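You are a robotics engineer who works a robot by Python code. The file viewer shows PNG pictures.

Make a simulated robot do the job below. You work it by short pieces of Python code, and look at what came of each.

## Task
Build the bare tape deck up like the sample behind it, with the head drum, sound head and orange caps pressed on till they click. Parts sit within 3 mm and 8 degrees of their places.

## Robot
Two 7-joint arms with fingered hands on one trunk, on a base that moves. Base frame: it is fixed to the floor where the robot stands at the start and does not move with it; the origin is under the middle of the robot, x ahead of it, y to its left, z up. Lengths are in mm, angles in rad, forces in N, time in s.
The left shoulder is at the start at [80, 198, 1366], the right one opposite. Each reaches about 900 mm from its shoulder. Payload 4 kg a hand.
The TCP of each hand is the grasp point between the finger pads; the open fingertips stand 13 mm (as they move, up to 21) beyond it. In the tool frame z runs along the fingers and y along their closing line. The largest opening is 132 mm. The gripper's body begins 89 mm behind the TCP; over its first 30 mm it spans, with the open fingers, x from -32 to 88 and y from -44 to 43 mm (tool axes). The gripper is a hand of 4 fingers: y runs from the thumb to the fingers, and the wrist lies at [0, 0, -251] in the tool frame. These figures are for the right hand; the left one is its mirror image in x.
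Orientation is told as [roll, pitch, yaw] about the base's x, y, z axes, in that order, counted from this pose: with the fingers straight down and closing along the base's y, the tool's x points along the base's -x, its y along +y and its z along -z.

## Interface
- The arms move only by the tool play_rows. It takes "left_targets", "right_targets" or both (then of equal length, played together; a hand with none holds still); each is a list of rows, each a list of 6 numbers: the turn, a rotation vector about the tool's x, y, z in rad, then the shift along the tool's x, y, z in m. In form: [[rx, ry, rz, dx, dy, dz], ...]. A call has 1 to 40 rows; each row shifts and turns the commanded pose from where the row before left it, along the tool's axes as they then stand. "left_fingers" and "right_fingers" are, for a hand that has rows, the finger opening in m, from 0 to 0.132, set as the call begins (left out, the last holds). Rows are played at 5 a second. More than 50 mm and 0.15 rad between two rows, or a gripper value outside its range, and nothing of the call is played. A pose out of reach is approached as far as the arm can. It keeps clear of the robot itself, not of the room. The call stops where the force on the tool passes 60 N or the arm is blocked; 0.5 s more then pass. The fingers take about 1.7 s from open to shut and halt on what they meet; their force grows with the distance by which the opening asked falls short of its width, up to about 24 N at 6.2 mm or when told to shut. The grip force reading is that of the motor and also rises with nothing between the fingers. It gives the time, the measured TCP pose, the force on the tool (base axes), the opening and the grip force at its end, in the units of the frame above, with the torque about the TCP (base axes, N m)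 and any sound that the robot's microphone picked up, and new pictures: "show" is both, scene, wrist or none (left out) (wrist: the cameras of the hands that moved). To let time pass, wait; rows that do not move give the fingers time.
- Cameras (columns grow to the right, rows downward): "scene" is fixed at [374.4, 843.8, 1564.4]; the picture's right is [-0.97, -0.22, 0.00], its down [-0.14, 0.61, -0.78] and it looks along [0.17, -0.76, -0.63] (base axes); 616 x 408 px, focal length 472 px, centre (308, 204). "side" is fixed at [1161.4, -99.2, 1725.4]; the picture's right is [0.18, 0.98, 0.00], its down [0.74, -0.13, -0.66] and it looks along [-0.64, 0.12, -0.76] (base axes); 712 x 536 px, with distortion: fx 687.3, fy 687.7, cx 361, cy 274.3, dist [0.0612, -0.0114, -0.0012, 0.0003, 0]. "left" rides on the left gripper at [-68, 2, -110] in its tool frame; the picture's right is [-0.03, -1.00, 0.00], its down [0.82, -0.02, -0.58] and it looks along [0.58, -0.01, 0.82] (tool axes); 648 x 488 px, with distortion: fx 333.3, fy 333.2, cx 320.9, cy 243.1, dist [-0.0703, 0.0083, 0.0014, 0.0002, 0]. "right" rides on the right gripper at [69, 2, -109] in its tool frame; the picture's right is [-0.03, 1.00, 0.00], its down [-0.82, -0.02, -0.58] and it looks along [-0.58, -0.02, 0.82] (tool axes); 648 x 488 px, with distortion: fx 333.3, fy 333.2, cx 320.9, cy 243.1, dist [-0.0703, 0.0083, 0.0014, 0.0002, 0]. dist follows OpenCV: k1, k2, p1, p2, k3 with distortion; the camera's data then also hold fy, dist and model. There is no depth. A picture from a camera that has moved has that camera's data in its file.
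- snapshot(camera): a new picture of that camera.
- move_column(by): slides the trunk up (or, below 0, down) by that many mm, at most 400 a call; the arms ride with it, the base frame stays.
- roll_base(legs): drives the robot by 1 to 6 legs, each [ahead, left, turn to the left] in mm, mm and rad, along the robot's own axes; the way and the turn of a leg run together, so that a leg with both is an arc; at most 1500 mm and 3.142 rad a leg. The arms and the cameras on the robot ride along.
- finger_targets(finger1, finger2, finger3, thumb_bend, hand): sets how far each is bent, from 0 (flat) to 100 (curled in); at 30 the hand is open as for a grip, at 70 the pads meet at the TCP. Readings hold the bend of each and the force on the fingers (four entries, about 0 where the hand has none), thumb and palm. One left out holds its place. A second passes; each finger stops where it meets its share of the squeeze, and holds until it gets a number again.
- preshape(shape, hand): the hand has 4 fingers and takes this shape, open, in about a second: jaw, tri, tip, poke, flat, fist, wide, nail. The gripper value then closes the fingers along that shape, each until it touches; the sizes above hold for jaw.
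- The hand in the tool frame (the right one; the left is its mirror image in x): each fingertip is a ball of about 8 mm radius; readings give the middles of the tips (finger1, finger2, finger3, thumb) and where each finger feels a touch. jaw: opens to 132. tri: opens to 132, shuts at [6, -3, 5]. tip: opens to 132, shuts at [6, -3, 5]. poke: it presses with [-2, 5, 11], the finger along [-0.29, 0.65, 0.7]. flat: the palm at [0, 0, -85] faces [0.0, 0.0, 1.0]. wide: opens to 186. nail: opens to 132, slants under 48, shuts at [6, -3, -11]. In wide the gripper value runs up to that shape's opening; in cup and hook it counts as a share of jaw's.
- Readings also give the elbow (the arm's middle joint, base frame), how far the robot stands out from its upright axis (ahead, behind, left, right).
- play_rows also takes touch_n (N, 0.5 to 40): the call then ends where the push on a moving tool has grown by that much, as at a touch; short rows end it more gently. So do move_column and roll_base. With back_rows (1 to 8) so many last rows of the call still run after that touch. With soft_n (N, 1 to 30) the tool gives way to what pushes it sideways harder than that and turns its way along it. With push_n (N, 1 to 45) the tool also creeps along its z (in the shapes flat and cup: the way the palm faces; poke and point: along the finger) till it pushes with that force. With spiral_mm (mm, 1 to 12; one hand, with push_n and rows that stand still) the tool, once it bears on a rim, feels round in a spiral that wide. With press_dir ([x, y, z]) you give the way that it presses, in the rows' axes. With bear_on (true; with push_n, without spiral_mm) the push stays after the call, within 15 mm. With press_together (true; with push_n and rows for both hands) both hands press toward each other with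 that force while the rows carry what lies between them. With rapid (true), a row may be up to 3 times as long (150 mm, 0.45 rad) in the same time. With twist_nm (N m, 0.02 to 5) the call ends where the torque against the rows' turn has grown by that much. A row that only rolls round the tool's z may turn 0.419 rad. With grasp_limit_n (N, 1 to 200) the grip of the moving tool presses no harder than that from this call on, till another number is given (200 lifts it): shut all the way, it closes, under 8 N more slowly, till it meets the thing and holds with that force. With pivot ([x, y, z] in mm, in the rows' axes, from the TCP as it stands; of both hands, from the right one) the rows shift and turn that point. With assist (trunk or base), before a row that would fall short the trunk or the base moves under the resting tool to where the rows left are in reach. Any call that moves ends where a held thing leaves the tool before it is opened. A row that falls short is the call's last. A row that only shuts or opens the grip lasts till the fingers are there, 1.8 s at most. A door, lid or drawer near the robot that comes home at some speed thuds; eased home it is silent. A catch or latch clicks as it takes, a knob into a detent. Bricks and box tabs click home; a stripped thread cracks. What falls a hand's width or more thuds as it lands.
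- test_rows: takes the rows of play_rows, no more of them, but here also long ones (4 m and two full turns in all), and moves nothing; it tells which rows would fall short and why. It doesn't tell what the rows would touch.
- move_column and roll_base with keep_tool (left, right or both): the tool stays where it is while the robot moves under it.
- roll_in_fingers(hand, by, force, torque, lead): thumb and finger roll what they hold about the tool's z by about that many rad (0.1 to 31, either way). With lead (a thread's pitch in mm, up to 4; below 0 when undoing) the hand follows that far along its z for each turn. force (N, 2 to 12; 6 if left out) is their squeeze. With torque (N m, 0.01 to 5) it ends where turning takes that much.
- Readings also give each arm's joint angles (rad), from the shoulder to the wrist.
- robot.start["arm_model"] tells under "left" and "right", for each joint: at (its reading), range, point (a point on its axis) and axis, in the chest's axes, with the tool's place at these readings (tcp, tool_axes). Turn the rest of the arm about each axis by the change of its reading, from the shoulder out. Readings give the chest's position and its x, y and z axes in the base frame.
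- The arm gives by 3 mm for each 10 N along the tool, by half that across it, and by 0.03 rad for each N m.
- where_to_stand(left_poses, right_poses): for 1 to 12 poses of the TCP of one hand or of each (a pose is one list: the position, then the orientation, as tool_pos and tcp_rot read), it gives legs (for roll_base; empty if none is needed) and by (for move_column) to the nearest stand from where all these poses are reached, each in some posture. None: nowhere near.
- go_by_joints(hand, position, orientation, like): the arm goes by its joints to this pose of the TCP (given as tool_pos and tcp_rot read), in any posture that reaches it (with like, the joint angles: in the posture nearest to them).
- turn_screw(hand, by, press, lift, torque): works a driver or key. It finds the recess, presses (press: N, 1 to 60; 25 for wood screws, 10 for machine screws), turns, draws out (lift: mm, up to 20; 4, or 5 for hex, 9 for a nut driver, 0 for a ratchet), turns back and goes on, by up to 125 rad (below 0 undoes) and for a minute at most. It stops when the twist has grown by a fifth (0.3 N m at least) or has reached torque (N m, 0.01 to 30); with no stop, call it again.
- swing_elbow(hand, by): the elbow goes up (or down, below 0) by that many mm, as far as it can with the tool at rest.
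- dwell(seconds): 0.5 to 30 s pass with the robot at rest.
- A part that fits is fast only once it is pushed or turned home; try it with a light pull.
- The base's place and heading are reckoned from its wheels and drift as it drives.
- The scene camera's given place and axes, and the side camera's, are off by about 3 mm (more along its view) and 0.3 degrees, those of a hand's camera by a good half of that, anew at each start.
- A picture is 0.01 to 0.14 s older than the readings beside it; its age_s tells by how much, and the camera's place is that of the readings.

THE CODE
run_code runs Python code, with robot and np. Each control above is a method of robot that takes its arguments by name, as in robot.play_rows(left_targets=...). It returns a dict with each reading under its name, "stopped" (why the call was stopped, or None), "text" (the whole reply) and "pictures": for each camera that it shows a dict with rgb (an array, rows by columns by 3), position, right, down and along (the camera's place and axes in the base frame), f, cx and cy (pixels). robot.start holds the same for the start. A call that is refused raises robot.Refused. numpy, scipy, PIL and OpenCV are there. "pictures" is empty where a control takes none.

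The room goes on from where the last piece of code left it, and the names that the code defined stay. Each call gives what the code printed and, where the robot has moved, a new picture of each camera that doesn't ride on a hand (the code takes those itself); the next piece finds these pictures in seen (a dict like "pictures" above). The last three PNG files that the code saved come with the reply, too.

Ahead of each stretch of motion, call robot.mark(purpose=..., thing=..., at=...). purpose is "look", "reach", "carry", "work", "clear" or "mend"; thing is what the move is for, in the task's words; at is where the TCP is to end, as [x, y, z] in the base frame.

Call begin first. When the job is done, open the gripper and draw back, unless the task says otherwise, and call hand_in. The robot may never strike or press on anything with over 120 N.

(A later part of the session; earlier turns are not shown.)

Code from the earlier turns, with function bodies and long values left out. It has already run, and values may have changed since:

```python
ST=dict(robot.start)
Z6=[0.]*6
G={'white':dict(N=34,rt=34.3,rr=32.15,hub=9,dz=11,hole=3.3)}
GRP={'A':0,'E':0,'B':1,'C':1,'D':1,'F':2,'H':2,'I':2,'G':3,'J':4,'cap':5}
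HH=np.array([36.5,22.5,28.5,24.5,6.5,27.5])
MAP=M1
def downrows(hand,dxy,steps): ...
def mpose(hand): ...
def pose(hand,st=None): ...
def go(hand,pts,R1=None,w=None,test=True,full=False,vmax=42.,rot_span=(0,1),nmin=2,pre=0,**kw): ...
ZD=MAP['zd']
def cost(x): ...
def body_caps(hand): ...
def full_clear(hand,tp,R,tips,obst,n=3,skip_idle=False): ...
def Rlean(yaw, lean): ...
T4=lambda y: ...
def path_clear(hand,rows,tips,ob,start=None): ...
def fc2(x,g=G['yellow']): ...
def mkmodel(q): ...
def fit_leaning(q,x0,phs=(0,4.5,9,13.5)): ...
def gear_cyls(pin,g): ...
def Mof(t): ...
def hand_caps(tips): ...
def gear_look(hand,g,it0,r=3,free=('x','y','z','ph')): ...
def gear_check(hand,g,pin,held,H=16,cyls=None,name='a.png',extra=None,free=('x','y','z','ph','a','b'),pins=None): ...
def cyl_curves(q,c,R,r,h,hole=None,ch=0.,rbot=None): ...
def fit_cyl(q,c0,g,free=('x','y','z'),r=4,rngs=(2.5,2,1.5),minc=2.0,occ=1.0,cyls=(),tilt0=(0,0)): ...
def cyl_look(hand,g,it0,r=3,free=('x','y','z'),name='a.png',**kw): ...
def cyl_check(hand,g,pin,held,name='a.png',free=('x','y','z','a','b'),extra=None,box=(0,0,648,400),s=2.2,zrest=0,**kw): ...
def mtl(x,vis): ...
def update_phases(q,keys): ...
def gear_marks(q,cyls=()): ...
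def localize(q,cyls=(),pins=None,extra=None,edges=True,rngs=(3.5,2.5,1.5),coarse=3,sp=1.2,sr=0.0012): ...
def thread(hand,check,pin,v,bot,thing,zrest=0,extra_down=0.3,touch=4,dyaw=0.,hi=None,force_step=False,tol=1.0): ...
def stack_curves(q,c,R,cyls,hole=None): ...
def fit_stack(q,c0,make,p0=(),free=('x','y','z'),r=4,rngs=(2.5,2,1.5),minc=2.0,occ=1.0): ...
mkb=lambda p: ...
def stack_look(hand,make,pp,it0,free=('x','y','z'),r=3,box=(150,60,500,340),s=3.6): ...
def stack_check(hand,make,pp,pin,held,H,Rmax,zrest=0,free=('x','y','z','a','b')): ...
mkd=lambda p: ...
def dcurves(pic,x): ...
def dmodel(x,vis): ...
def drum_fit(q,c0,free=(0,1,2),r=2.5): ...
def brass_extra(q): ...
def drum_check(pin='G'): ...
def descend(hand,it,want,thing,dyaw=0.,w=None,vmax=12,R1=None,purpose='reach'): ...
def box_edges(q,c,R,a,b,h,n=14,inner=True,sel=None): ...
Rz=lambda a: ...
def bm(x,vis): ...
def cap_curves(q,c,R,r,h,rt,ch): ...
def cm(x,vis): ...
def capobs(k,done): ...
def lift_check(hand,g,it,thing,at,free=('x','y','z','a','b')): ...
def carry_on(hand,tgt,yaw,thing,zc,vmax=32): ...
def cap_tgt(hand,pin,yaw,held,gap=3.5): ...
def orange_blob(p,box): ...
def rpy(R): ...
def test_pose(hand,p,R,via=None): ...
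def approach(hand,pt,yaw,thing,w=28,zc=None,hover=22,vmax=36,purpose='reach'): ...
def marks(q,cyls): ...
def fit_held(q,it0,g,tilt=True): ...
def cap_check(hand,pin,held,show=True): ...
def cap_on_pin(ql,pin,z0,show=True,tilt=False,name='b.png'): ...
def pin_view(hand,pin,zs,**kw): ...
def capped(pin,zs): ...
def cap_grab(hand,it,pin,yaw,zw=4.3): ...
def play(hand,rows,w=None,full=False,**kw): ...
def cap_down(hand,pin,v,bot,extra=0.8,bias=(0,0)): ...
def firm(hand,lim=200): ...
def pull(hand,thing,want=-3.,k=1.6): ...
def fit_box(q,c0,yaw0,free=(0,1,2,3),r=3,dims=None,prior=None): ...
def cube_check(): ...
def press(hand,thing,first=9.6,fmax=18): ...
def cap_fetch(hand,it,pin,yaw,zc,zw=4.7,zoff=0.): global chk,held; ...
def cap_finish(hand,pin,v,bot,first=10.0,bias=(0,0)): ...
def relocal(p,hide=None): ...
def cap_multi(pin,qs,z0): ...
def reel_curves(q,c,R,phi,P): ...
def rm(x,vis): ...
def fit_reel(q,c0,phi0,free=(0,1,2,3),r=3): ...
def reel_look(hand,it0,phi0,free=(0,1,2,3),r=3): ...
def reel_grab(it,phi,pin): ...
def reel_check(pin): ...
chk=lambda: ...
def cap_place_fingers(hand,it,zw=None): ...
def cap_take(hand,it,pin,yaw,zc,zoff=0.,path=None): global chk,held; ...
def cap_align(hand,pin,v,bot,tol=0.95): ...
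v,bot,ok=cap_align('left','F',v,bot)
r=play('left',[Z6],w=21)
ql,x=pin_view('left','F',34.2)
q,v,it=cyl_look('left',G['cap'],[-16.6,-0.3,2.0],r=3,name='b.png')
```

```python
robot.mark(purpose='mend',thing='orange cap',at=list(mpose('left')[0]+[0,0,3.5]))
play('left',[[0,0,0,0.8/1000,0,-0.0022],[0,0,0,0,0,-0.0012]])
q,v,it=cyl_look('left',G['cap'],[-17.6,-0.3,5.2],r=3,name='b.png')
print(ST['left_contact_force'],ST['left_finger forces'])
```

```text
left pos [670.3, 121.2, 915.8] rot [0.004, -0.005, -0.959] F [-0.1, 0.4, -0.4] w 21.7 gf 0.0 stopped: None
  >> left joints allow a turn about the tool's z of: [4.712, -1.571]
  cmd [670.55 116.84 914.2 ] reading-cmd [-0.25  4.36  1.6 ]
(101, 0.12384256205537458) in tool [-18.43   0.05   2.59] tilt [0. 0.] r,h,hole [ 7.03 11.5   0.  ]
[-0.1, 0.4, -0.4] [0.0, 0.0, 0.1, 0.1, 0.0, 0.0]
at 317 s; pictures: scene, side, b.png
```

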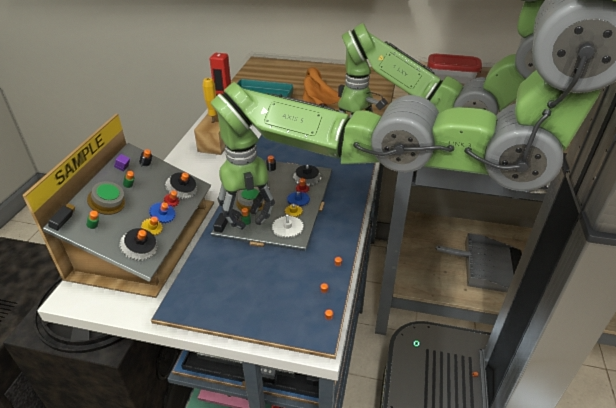

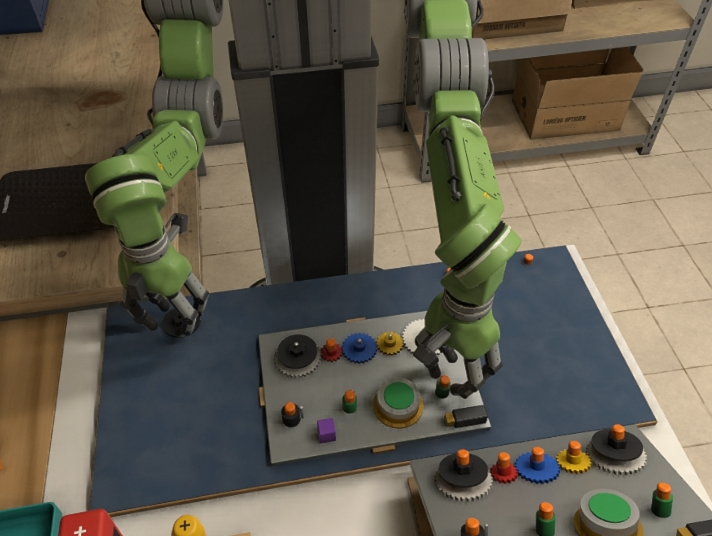

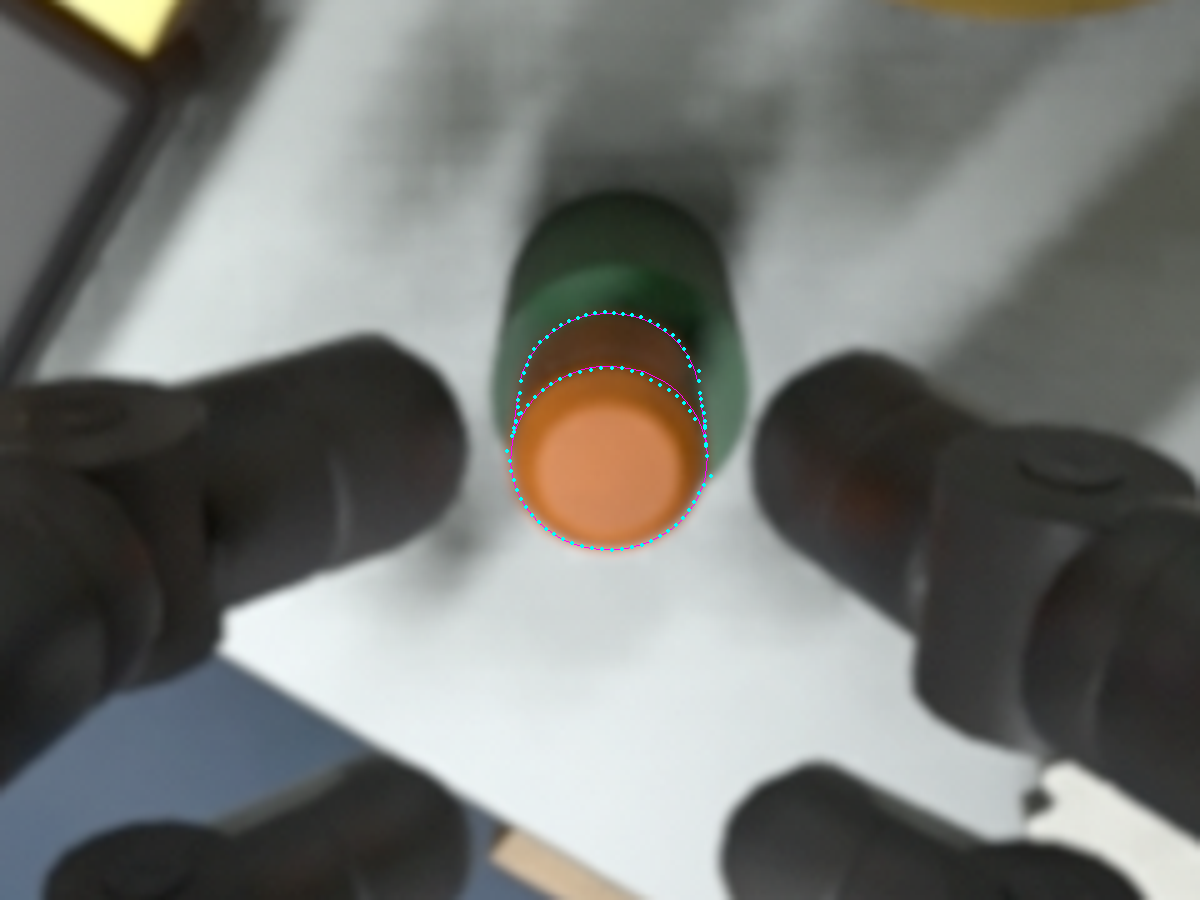

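```python
play('left',[[0,0,0,-0.5/1000,0,-0.0026]])
q,v,it=cyl_look('left',G['cap'],[-17.8,-0.1,5.2],r=3,name='b.png')
print(ST['left_contact_force'],ST['left_finger forces'])
```

```text
left pos [671.1, 118.6, 916.1] rot [0.004, -0.005, -0.959] F [-1.2, -0.4, -0.5] w 21.7 gf 0.1 stopped: None
  >> left joints allow a turn about the tool's z of: [4.712, -1.571]
  cmd [670.84 116.43 916.8 ] reading-cmd [ 0.26  2.17 -0.7 ]
(103, 0.14272500043493885) in tool [-17.62   0.15   5.11] tilt [0. 0.] r,h,hole [ 7.03 11.5   0.  ]
[-1.2, -0.4, -0.5] [0.0, 0.0, 0.0, 0.0, 0.0, 0.0]
at 318 s; pictures: scene, side, b.png
```

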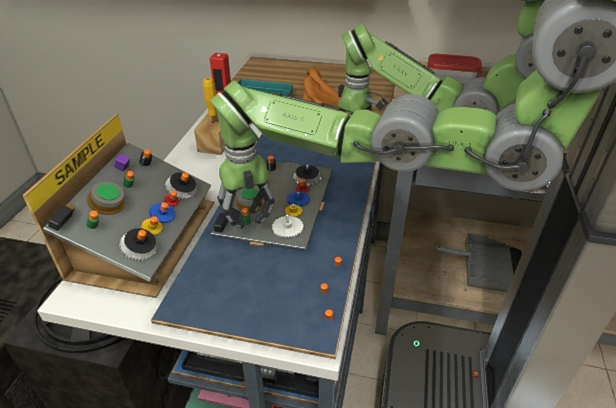

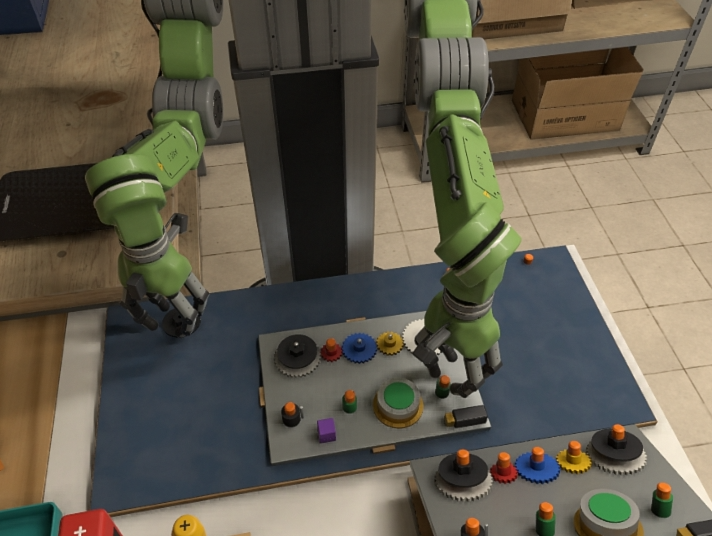

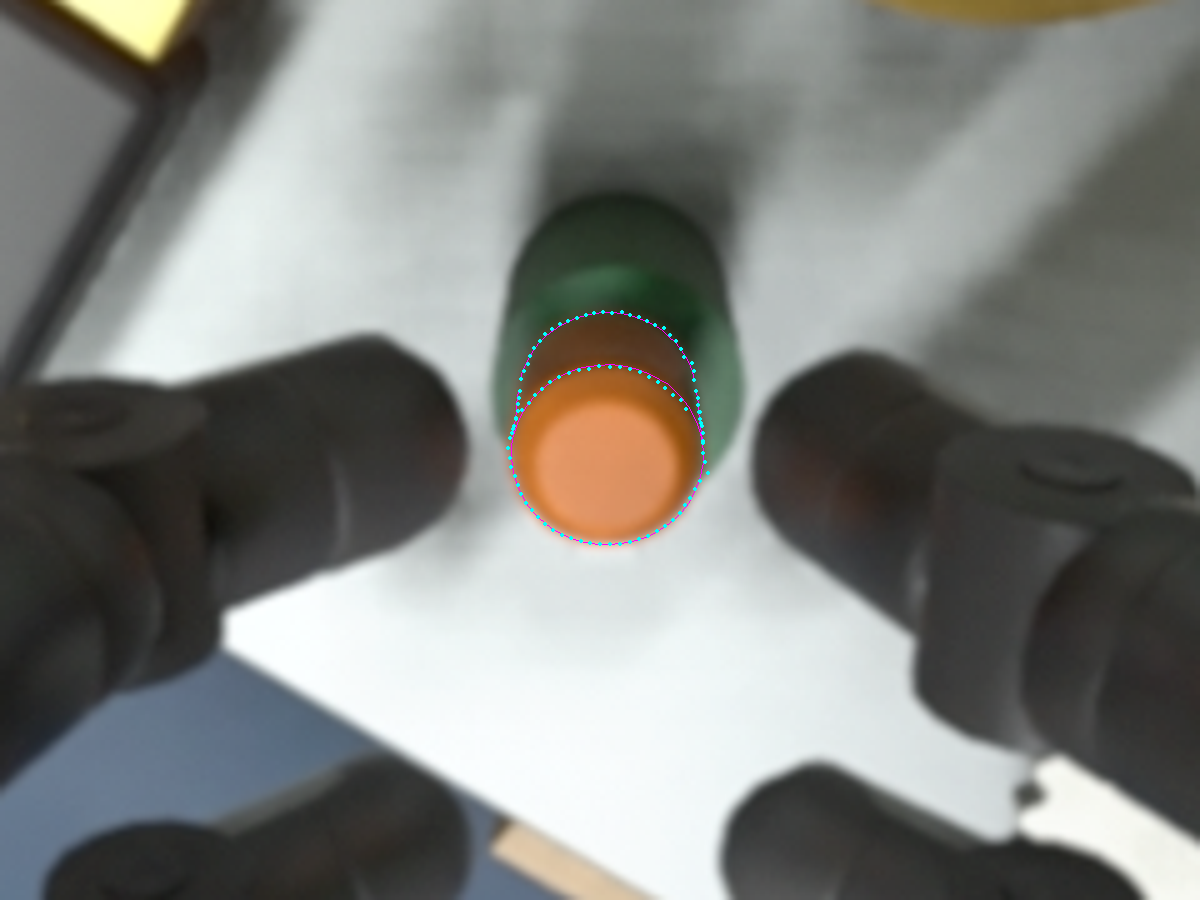

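```python
r=play('left',[Z6]*6,w=0,grasp_limit_n=200); ff=ST['left_finger forces']
print(ff,r.get('left_touch'),r.get('heard'),ST['left_fingertips'])
ql,x=pin_view('left','F',34.2,tilt=True)
```

```text
left pos [670.9, 118.7, 915.7] rot [0.004, -0.005, -0.959] F [0.9, -0.2, 0.0] w 8.3 gf 23.7 stopped: None
  >> left joints allow a turn about the tool's z of: [4.712, -1.571]
  cmd [670.84 116.43 916.8 ] reading-cmd [ 0.06  2.27 -1.1 ]
[21.4, 0.1, 0.0, 0.0, 21.0, 0.1] [[-19.4, 5.9, 2.7], None, None, [-17.1, -7.3, 2.6]] None [[-17.8, 10.4, 4.5], [18.4, 4.2, 3.8], [17.5, -5.3, 3.5], [-18.0, -12.9, 3.6]]
loc [1.82 1.24 0.91] [ 0.58 -1.11 -1.49] (292, 0.2169413139223898) {'C': [0.0, 0.12, -0.03], 'D': [0.1, -0.13, 0.07], 'E': [-0.03, -0.04, -0.01], 'Fr': [-0.84, -0.14, 0.24], 'Gd': [0.17, 0.19, -0.01]}
tool [671.63 119.38 917.37] tool-cmd [0.79 2.95 0.56]
cap shoulder over deck 35.53 bottom 24.03 dxy [-1.14  0.22] tilt [-0.93 -0.09] (56, 0.08889794768290735) in tool [-18.38  -0.42   1.4 ]
at 320 s; pictures: scene, side, b.png
```

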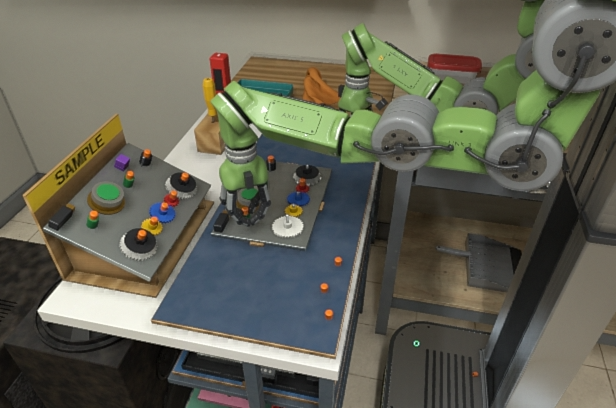

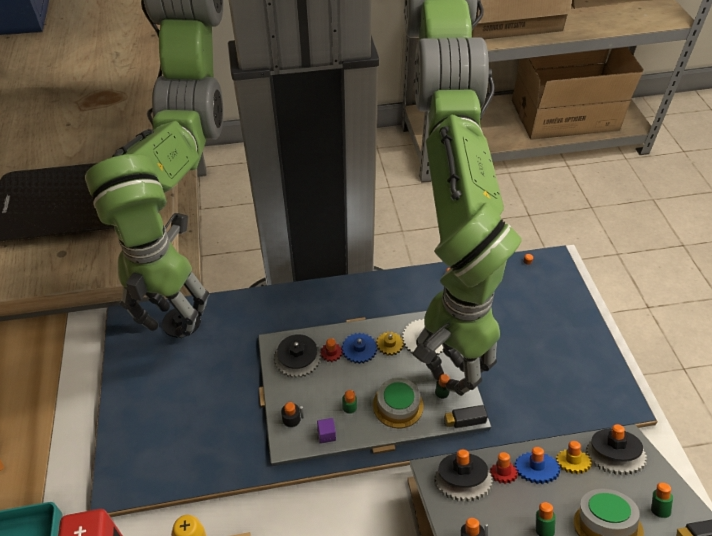

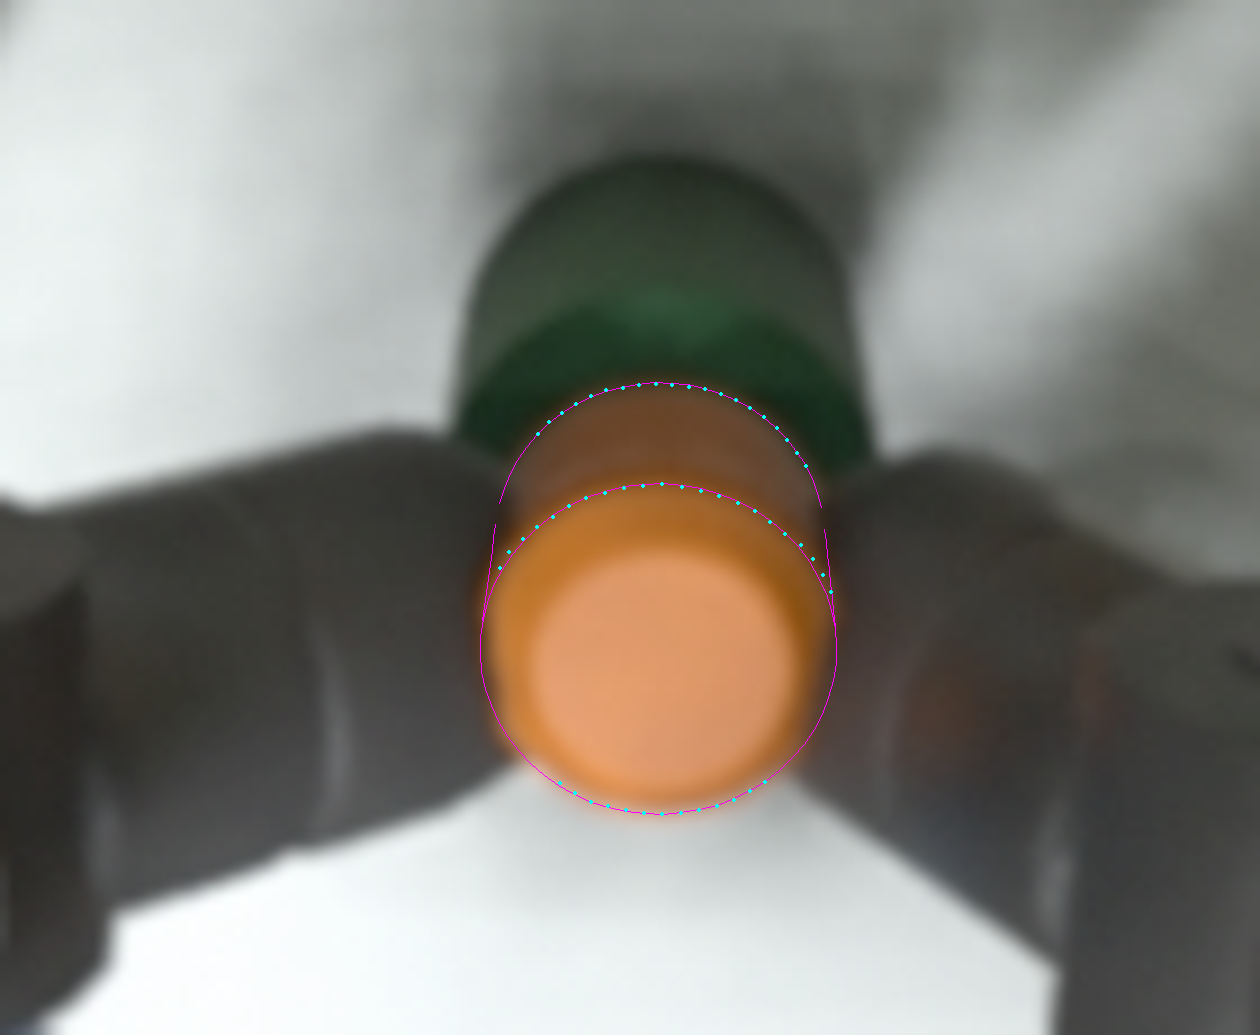

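```python
def press2(hand,thing,first=9.6,fmax=20):
    robot.mark(purpose='work',thing=thing,at=list(mpose(hand)[0]+[0,0,-3]))
    d=first
    for i in range(3):
        n=max(2,int(np.ceil(d/2.0)))
        r=play(hand,downrows(hand,[0,0],[d/n]*n)+[Z6]); print(ST[hand+'_finger forces'],r.get(hand+'_touch'),r.get('heard'))
        if 'snap' in str(r.get('heard')): return True
        fz=ST[hand+'_contact_force'][2]
        if r['stopped'] or fz>fmax-2 or np.hypot(*ST[hand+'_contact_force'][:2])>8: break
        d=float(np.clip((fmax-3-fz)/1.5,2,4))
    return False
ok=press2('left','orange cap',first=9.6); print(ok)
ql,x=pin_view('left','F',34.2,tilt=True)
```

```text
left pos [670.2, 118.5, 914.2] rot [0.006, -0.003, -0.959] F [-0.4, 1.8, 9.5] w 8.5 gf 24.1 stopped: None
  >> left joints allow a turn about the tool's z of: [4.538, -1.571]
  cmd [670.84 116.43 907.2 ] reading-cmd [-0.64  2.07  7.  ]
[27.4, 0.0, 0.1, 0.0, 26.2, 0.0] [[-18.2, 6.4, 4.6], None, None, [-18.1, -7.5, 3.6]] None
left pos [671.8, 118.2, 913.9] rot [0.009, -0.01, -0.961] F [-2.6, 0.9, 16.0] w 7.6 gf 23.9 stopped: None
  >> left joints allow a turn about the tool's z of: [4.538, -1.571]
  cmd [670.84 116.43 903.2 ] reading-cmd [ 0.96  1.77 10.7 ]
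[26.5, 0.1, 0.1, 0.1, 30.9, 0.0] [[-20.0, 7.2, 10.4], None, None, [-17.7, -8.5, 6.0]] None
left pos [671.9, 118.1, 913.8] rot [0.009, -0.011, -0.961] F [-4.4, 4.5, 19.6] w 7.6 gf 23.9 stopped: None
  >> left joints allow a turn about the tool's z of: [4.538, -1.571]
  cmd [670.84 116.43 901.2 ] reading-cmd [ 1.06  1.67 12.6 ]
[28.3, 0.0, 0.0, 0.0, 33.1, 0.0] [[-18.7, 7.1, 10.1], None, None, [-17.4, -8.9, 5.5]] None
False
loc [1.79 1.38 0.82] [ 0.55 -1.8  -1.16] (272, 0.2376000647650582) {'C': [-0.01, 0.12, 0.03], 'D': [0.11, -0.09, -0.07], 'E': [-0.02, 0.0, 0.42], 'Fr': [-0.47, -0.16, 0.27], 'Gd': [0.29, 0.13, 0.01]}
tool [672.96 119.59 913.85] tool-cmd [ 2.13  3.16 12.65]
cap shoulder over deck 33.63 bottom 22.13 dxy [0.05 0.91] tilt [-0.38  1.02] (41, 0.05178926095402662) in tool [-17.91  -0.23  -0.11]
at 323 s; pictures: scene, side, b.png
```

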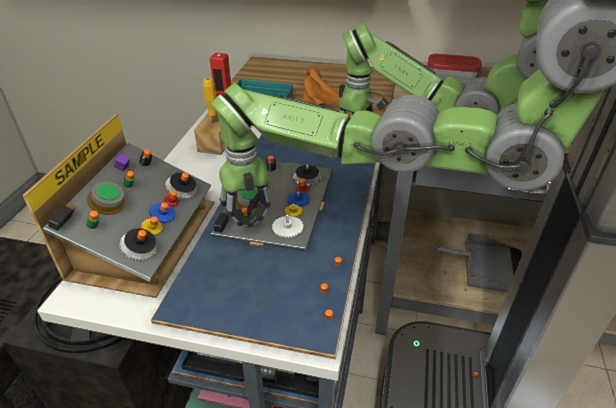

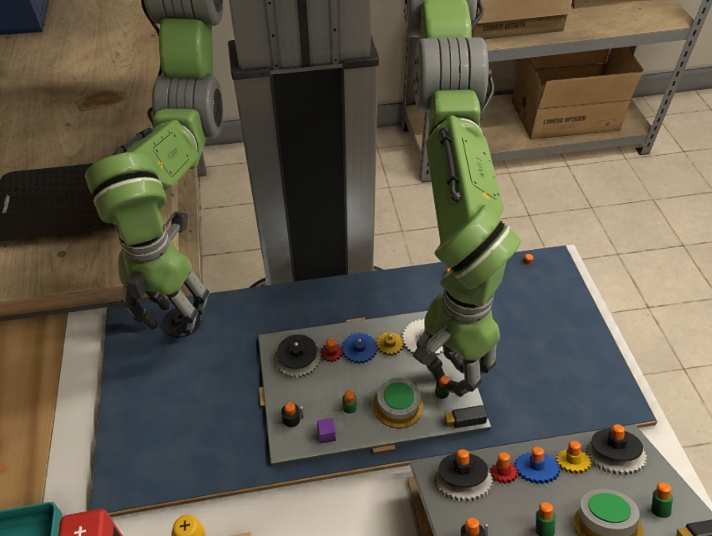

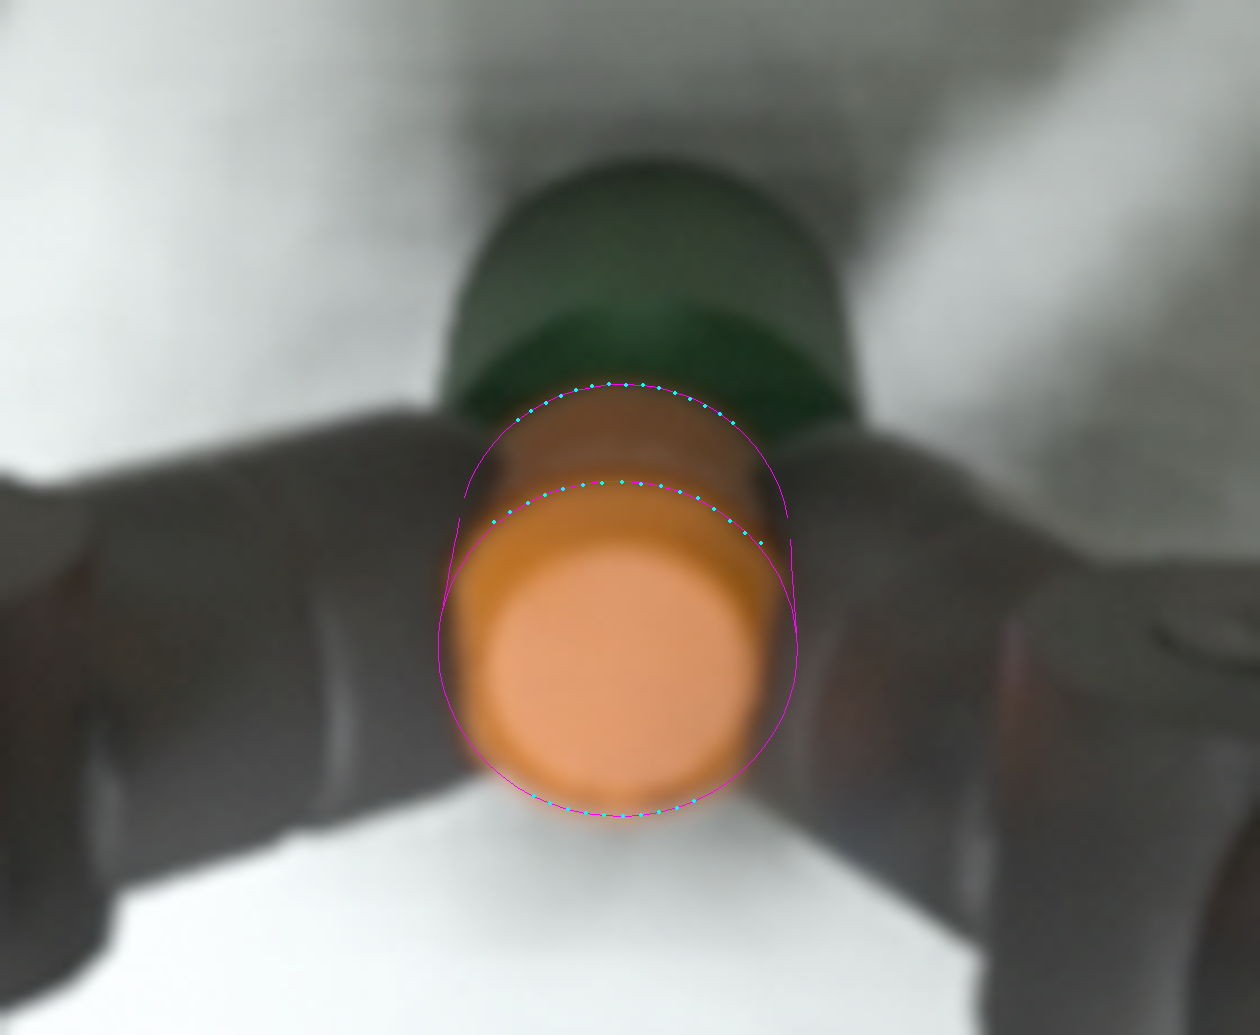

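```python
robot.mark(purpose='work',thing='orange cap',at=list(mpose('left')[0]+[0,0,2]))
r=play('left',[[0,0,0,0,0,-d/1000] for d in (4.5,4.0,3.5,2.5,1.5)]+[Z6,Z6]); print(ST['left_finger forces'],r.get('left_mean force'),r.get('heard'),r.get('left_touch'))
ql,x=pin_view('left','F',34.2,tilt=True)
```

```text
left pos [671.4, 118.6, 918.1] rot [0.005, 0.0, -0.957] F [2.0, 2.0, 2.0] w 5.8 gf 17.8 stopped: None
  >> left joints allow a turn about the tool's z of: [4.712, -1.571]
  cmd [670.84 116.43 917.2 ] reading-cmd [0.56 2.17 0.9 ]
[11.0, 0.0, 0.0, 0.1, 8.5, 0.0] [1.27, 0.23, 0.31] None [[-19.1, 7.2, 5.9], None, None, [-18.4, -7.5, 3.6]]
loc [1.17 1.18 0.15] [ 0.24 -0.32 -1.45] (286, 0.20995082186012254) {'C': [-0.02, 0.15, -0.03], 'D': [0.1, -0.13, 0.02], 'E': [-0.04, -0.11, -0.11], 'Fr': [-0.18, 0.06, 0.11], 'Gd': [0.04, 0.07, 1.71]}
tool [671.69 119.55 918.34] tool-cmd [0.85 3.12 1.14]
cap shoulder over deck 37.53 bottom 26.03 dxy [-0.5   1.27] tilt [-1.59  0.4 ] (44, 0.06935789071102433) in tool [-17.99   0.53   0.28]
at 326 s; pictures: scene, side, b.png
```

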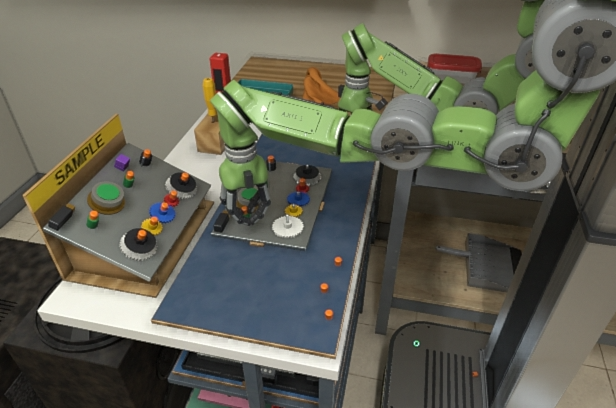

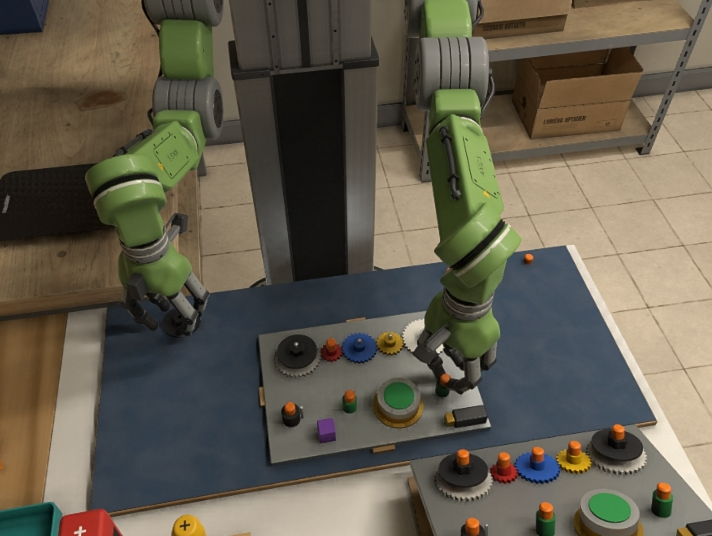

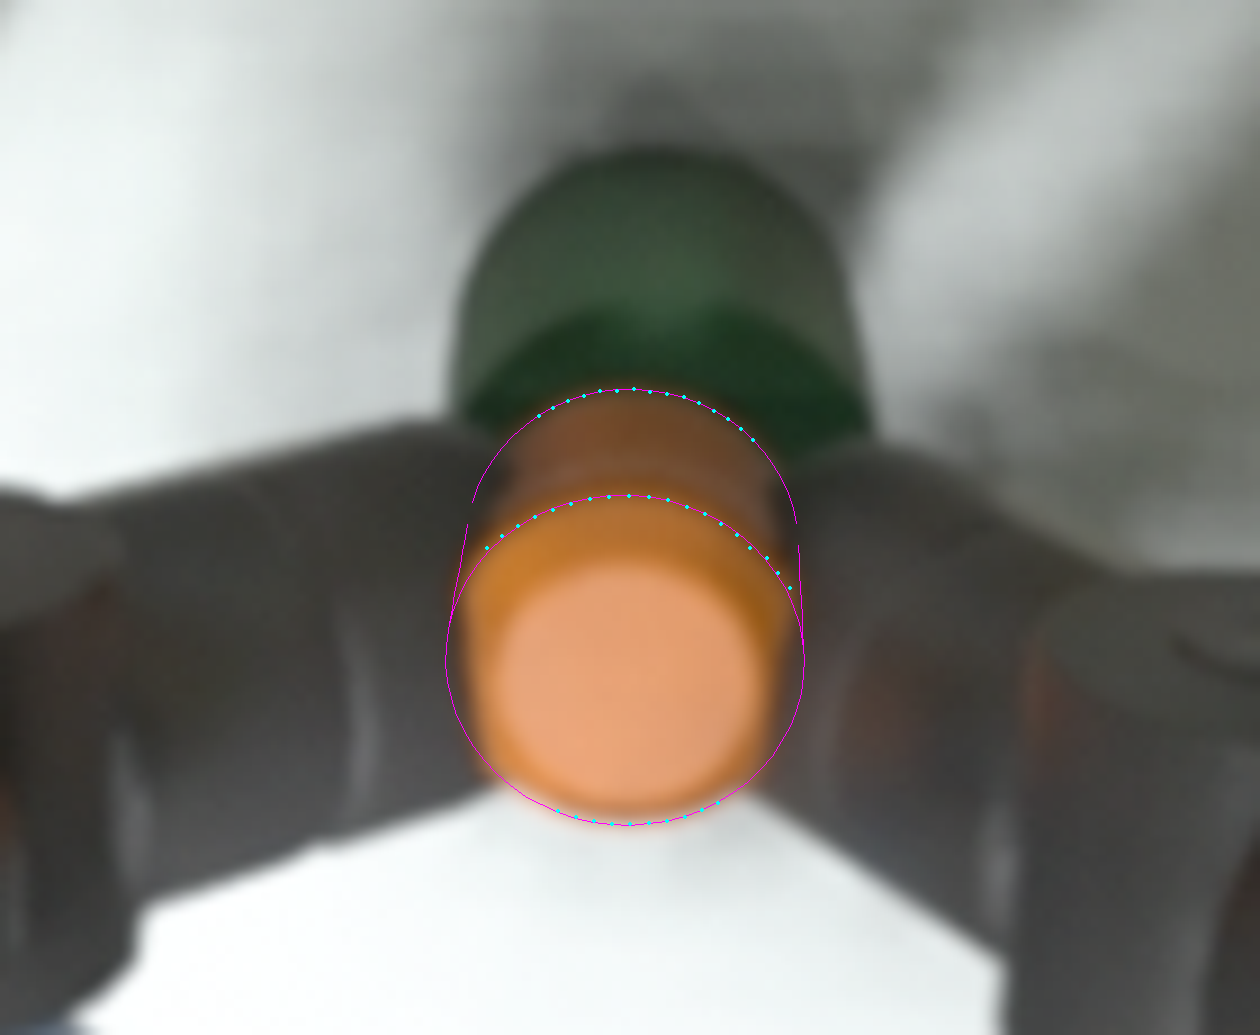

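```python
robot.mark(purpose='mend',thing='orange cap',at=list(mpose('left')[0]+[0,0,6]))
r=play('left',[Z6]+[[0,0,0,0,0,-d/1000] for d in (2,2,2)],grasp_limit_n=8); print(ST['left_finger forces'],r.get('heard'),r.get('left_touch'))
held=np.array([-18.0,0.3,1.0])
ql,v,bot=cap_check('left','F',held)
```

```text
left pos [672.5, 118.8, 924.5] rot [0.003, -0.001, -0.959] F [-0.6, -0.3, 0.6] w 3.9 gf 4.2 stopped: None
  >> left joints allow a turn about the tool's z of: [4.712, -1.571]
  cmd [670.84 116.43 923.2 ] reading-cmd [1.66 2.37 1.3 ]
[2.6, 0.1, 0.0, 0.0, 2.5, 0.0] None [[-17.5, 6.4, 3.9], None, None, [-18.1, -7.0, 5.4]]
loc [1.27 0.92 0.08] [ 0.5  -0.92 -1.61] (325, 0.2169844839797977) {'C': [0.01, 0.12, 0.04], 'D': [0.11, -0.12, -0.0], 'E': [-0.03, -0.05, -0.02], 'Fr': [-0.29, -0.07, 0.17], 'Gd': [0.13, 0.13, -0.01]}
cap [683.33 103.88 923.2 ] tilt deg [2.27 0.65] dr -0.01 (47, 0.09928588728110799) in tool [-18.58  -0.38   1.  ] tool-cmd [2.16 2.9  0.99]
pin - bore(bottom) [-0.25 -0.48] (top) [-0.38 -0.03] gap to pin top 1.97 to seat 8.17
at 328 s; pictures: scene, side, a.png
```

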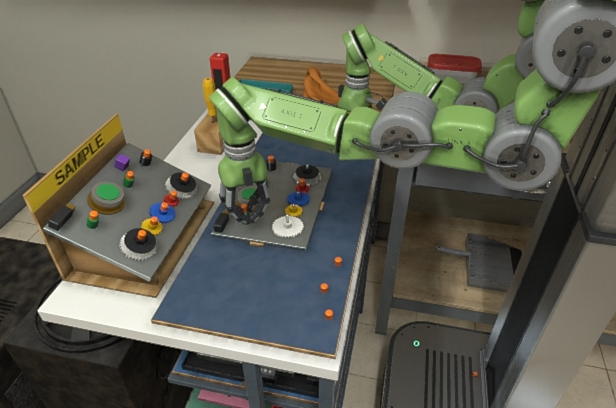

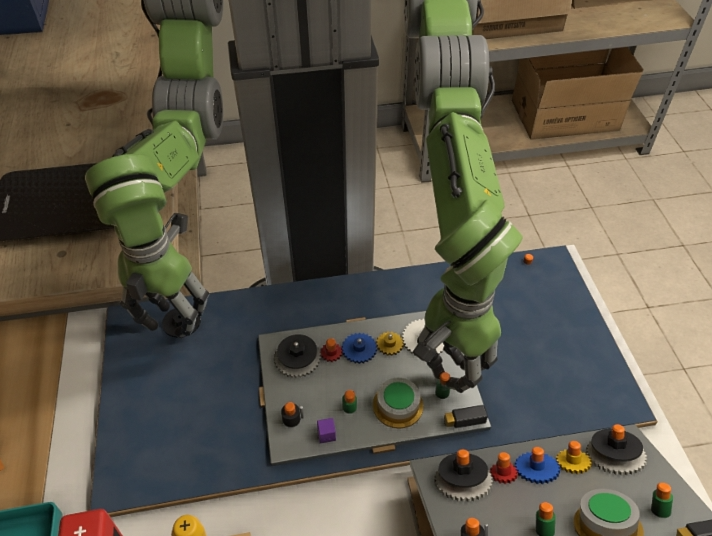

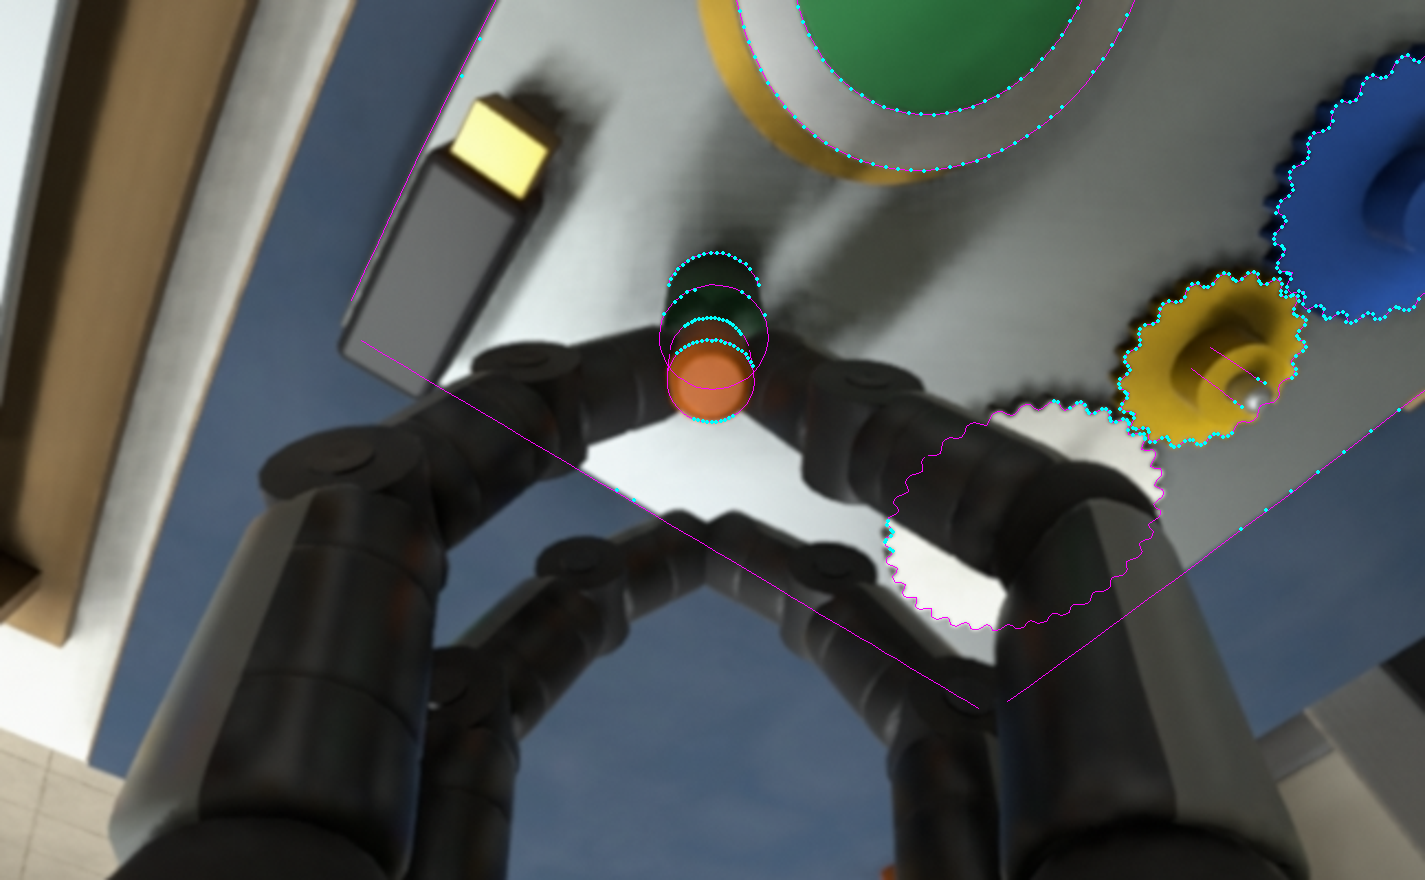

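```python
r=cap_down('left','F',v,bot,extra=0.0,bias=(-0.2,-0.4))
ql,v,bot=cap_check('left','F',held)
```

```text
left pos [670.9, 118.7, 917.6] rot [0.003, -0.001, -0.959] F [0.5, 0.0, 2.3] w 3.0 gf 6.0 stopped: stopped in row 6 (left hand): the force on the tool changed by as much as was asked; the commanded pose now lies on the row's line, as far along as the tool got
  >> left joints allow a turn about the tool's z of: [4.712, -1.571] | stopped in row 6 (left hand): the force on the tool changed by as much as was asked; the commanded pose now lies on the row's line, as far along as the tool got
  cmd [670.5  115.91 917.6 ] reading-cmd [0.4  2.79 0.  ]
[6.4, 0.1, 0.1, 0.1, 4.6, 0.1] [[-18.1, 5.3, 8.1], None, None, [-17.8, -7.5, 5.0]] None
loc [1.66 1.07 0.26] [ 0.32 -1.04 -1.92] (293, 0.20467076751667995) {'C': [0.02, 0.11, 0.06], 'D': [0.1, -0.12, 0.02], 'E': [-0.05, -0.06, -0.06], 'Fr': [-0.45, -0.02, 0.22], 'Gd': [0.18, 0.09, 0.31]}
cap [683.13 103.68 916.6 ] tilt deg [2.82 3.91] dr 0.01 (49, 0.05702354433573601) in tool [-18.86  -0.09   1.  ] tool-cmd [ 1.9   3.28 -0.01]
pin - bore(bottom) [ 0.61 -0.39] (top) [-0.18  0.17] gap to pin top -4.59 to seat 1.61
at 330 s; pictures: scene, side, a.png
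```

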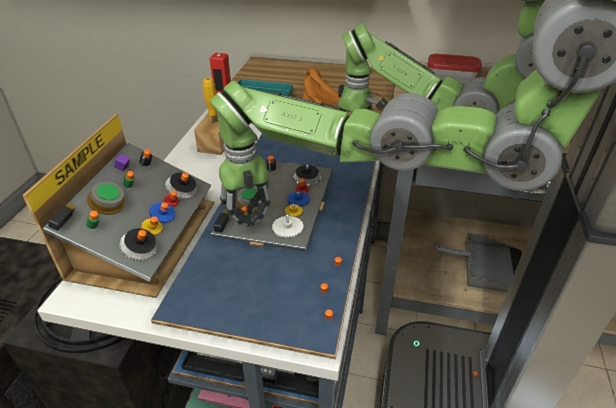

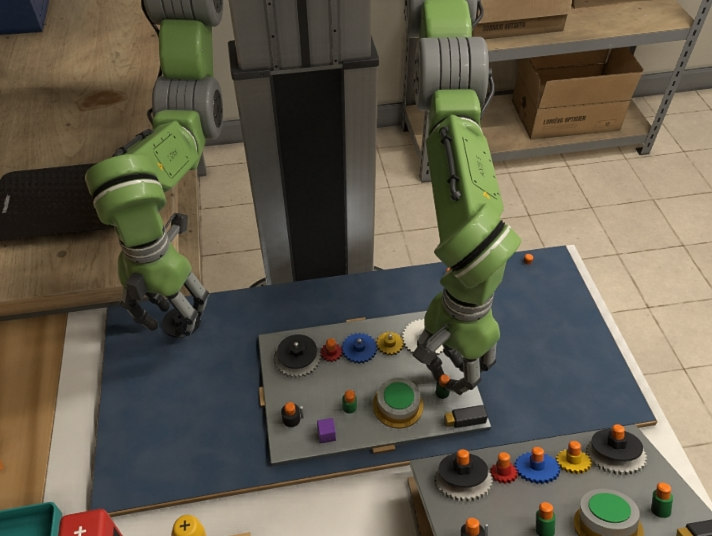

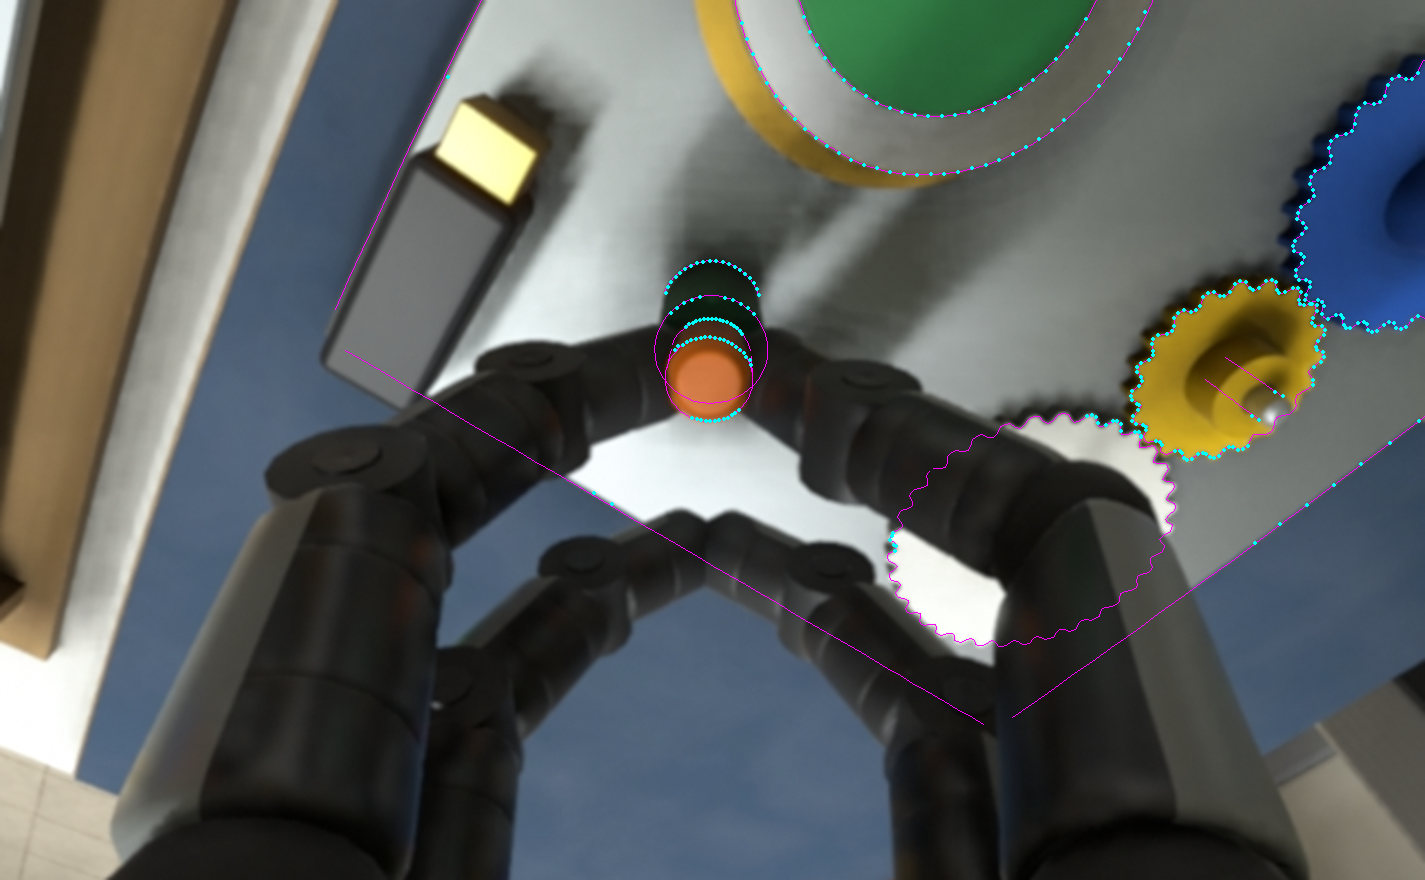

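```python
robot.mark(purpose='reach',thing='orange cap',at=list(mpose('left')[0]+[0,0,19]))
r=play('left',[Z6,Z6]+[[0,0,0,0,0,-d/1000] for d in (5,8,7)],w=19,grasp_limit_n=200); print(r.get('heard'))
ql,x=pin_view('left','F',34.2,tilt=True)
```

```text
left pos [670.4, 117.6, 937.0] rot [0.003, -0.001, -0.959] F [-0.6, 0.0, -0.4] w 19.6 gf 0.0 stopped: None
  >> left joints allow a turn about the tool's z of: [4.712, -1.571]
  cmd [670.5  115.91 937.6 ] reading-cmd [-0.1   1.69 -0.6 ]
None
loc [1.71 0.63 0.65] [ 1.25 -1.66 -1.46] (385, 0.19827709922453865) {'C': [0.04, 0.08, -0.14], 'D': [0.13, -0.11, 0.0], 'E': [-0.09, -0.09, -0.0], 'Fr': [-0.23, 0.04, 0.09], 'Gd': [0.17, 0.11, -0.0]}
tool [671.77 118.74 937.22] tool-cmd [ 1.27  2.84 -0.38]
cap shoulder over deck 26.62 bottom 15.12 dxy [-0.78  1.04] tilt [2.53 4.86] (85, 0.3412250217346584) in tool [-17.31   0.47  30.07]
at 333 s; pictures: scene, side, b.png
```

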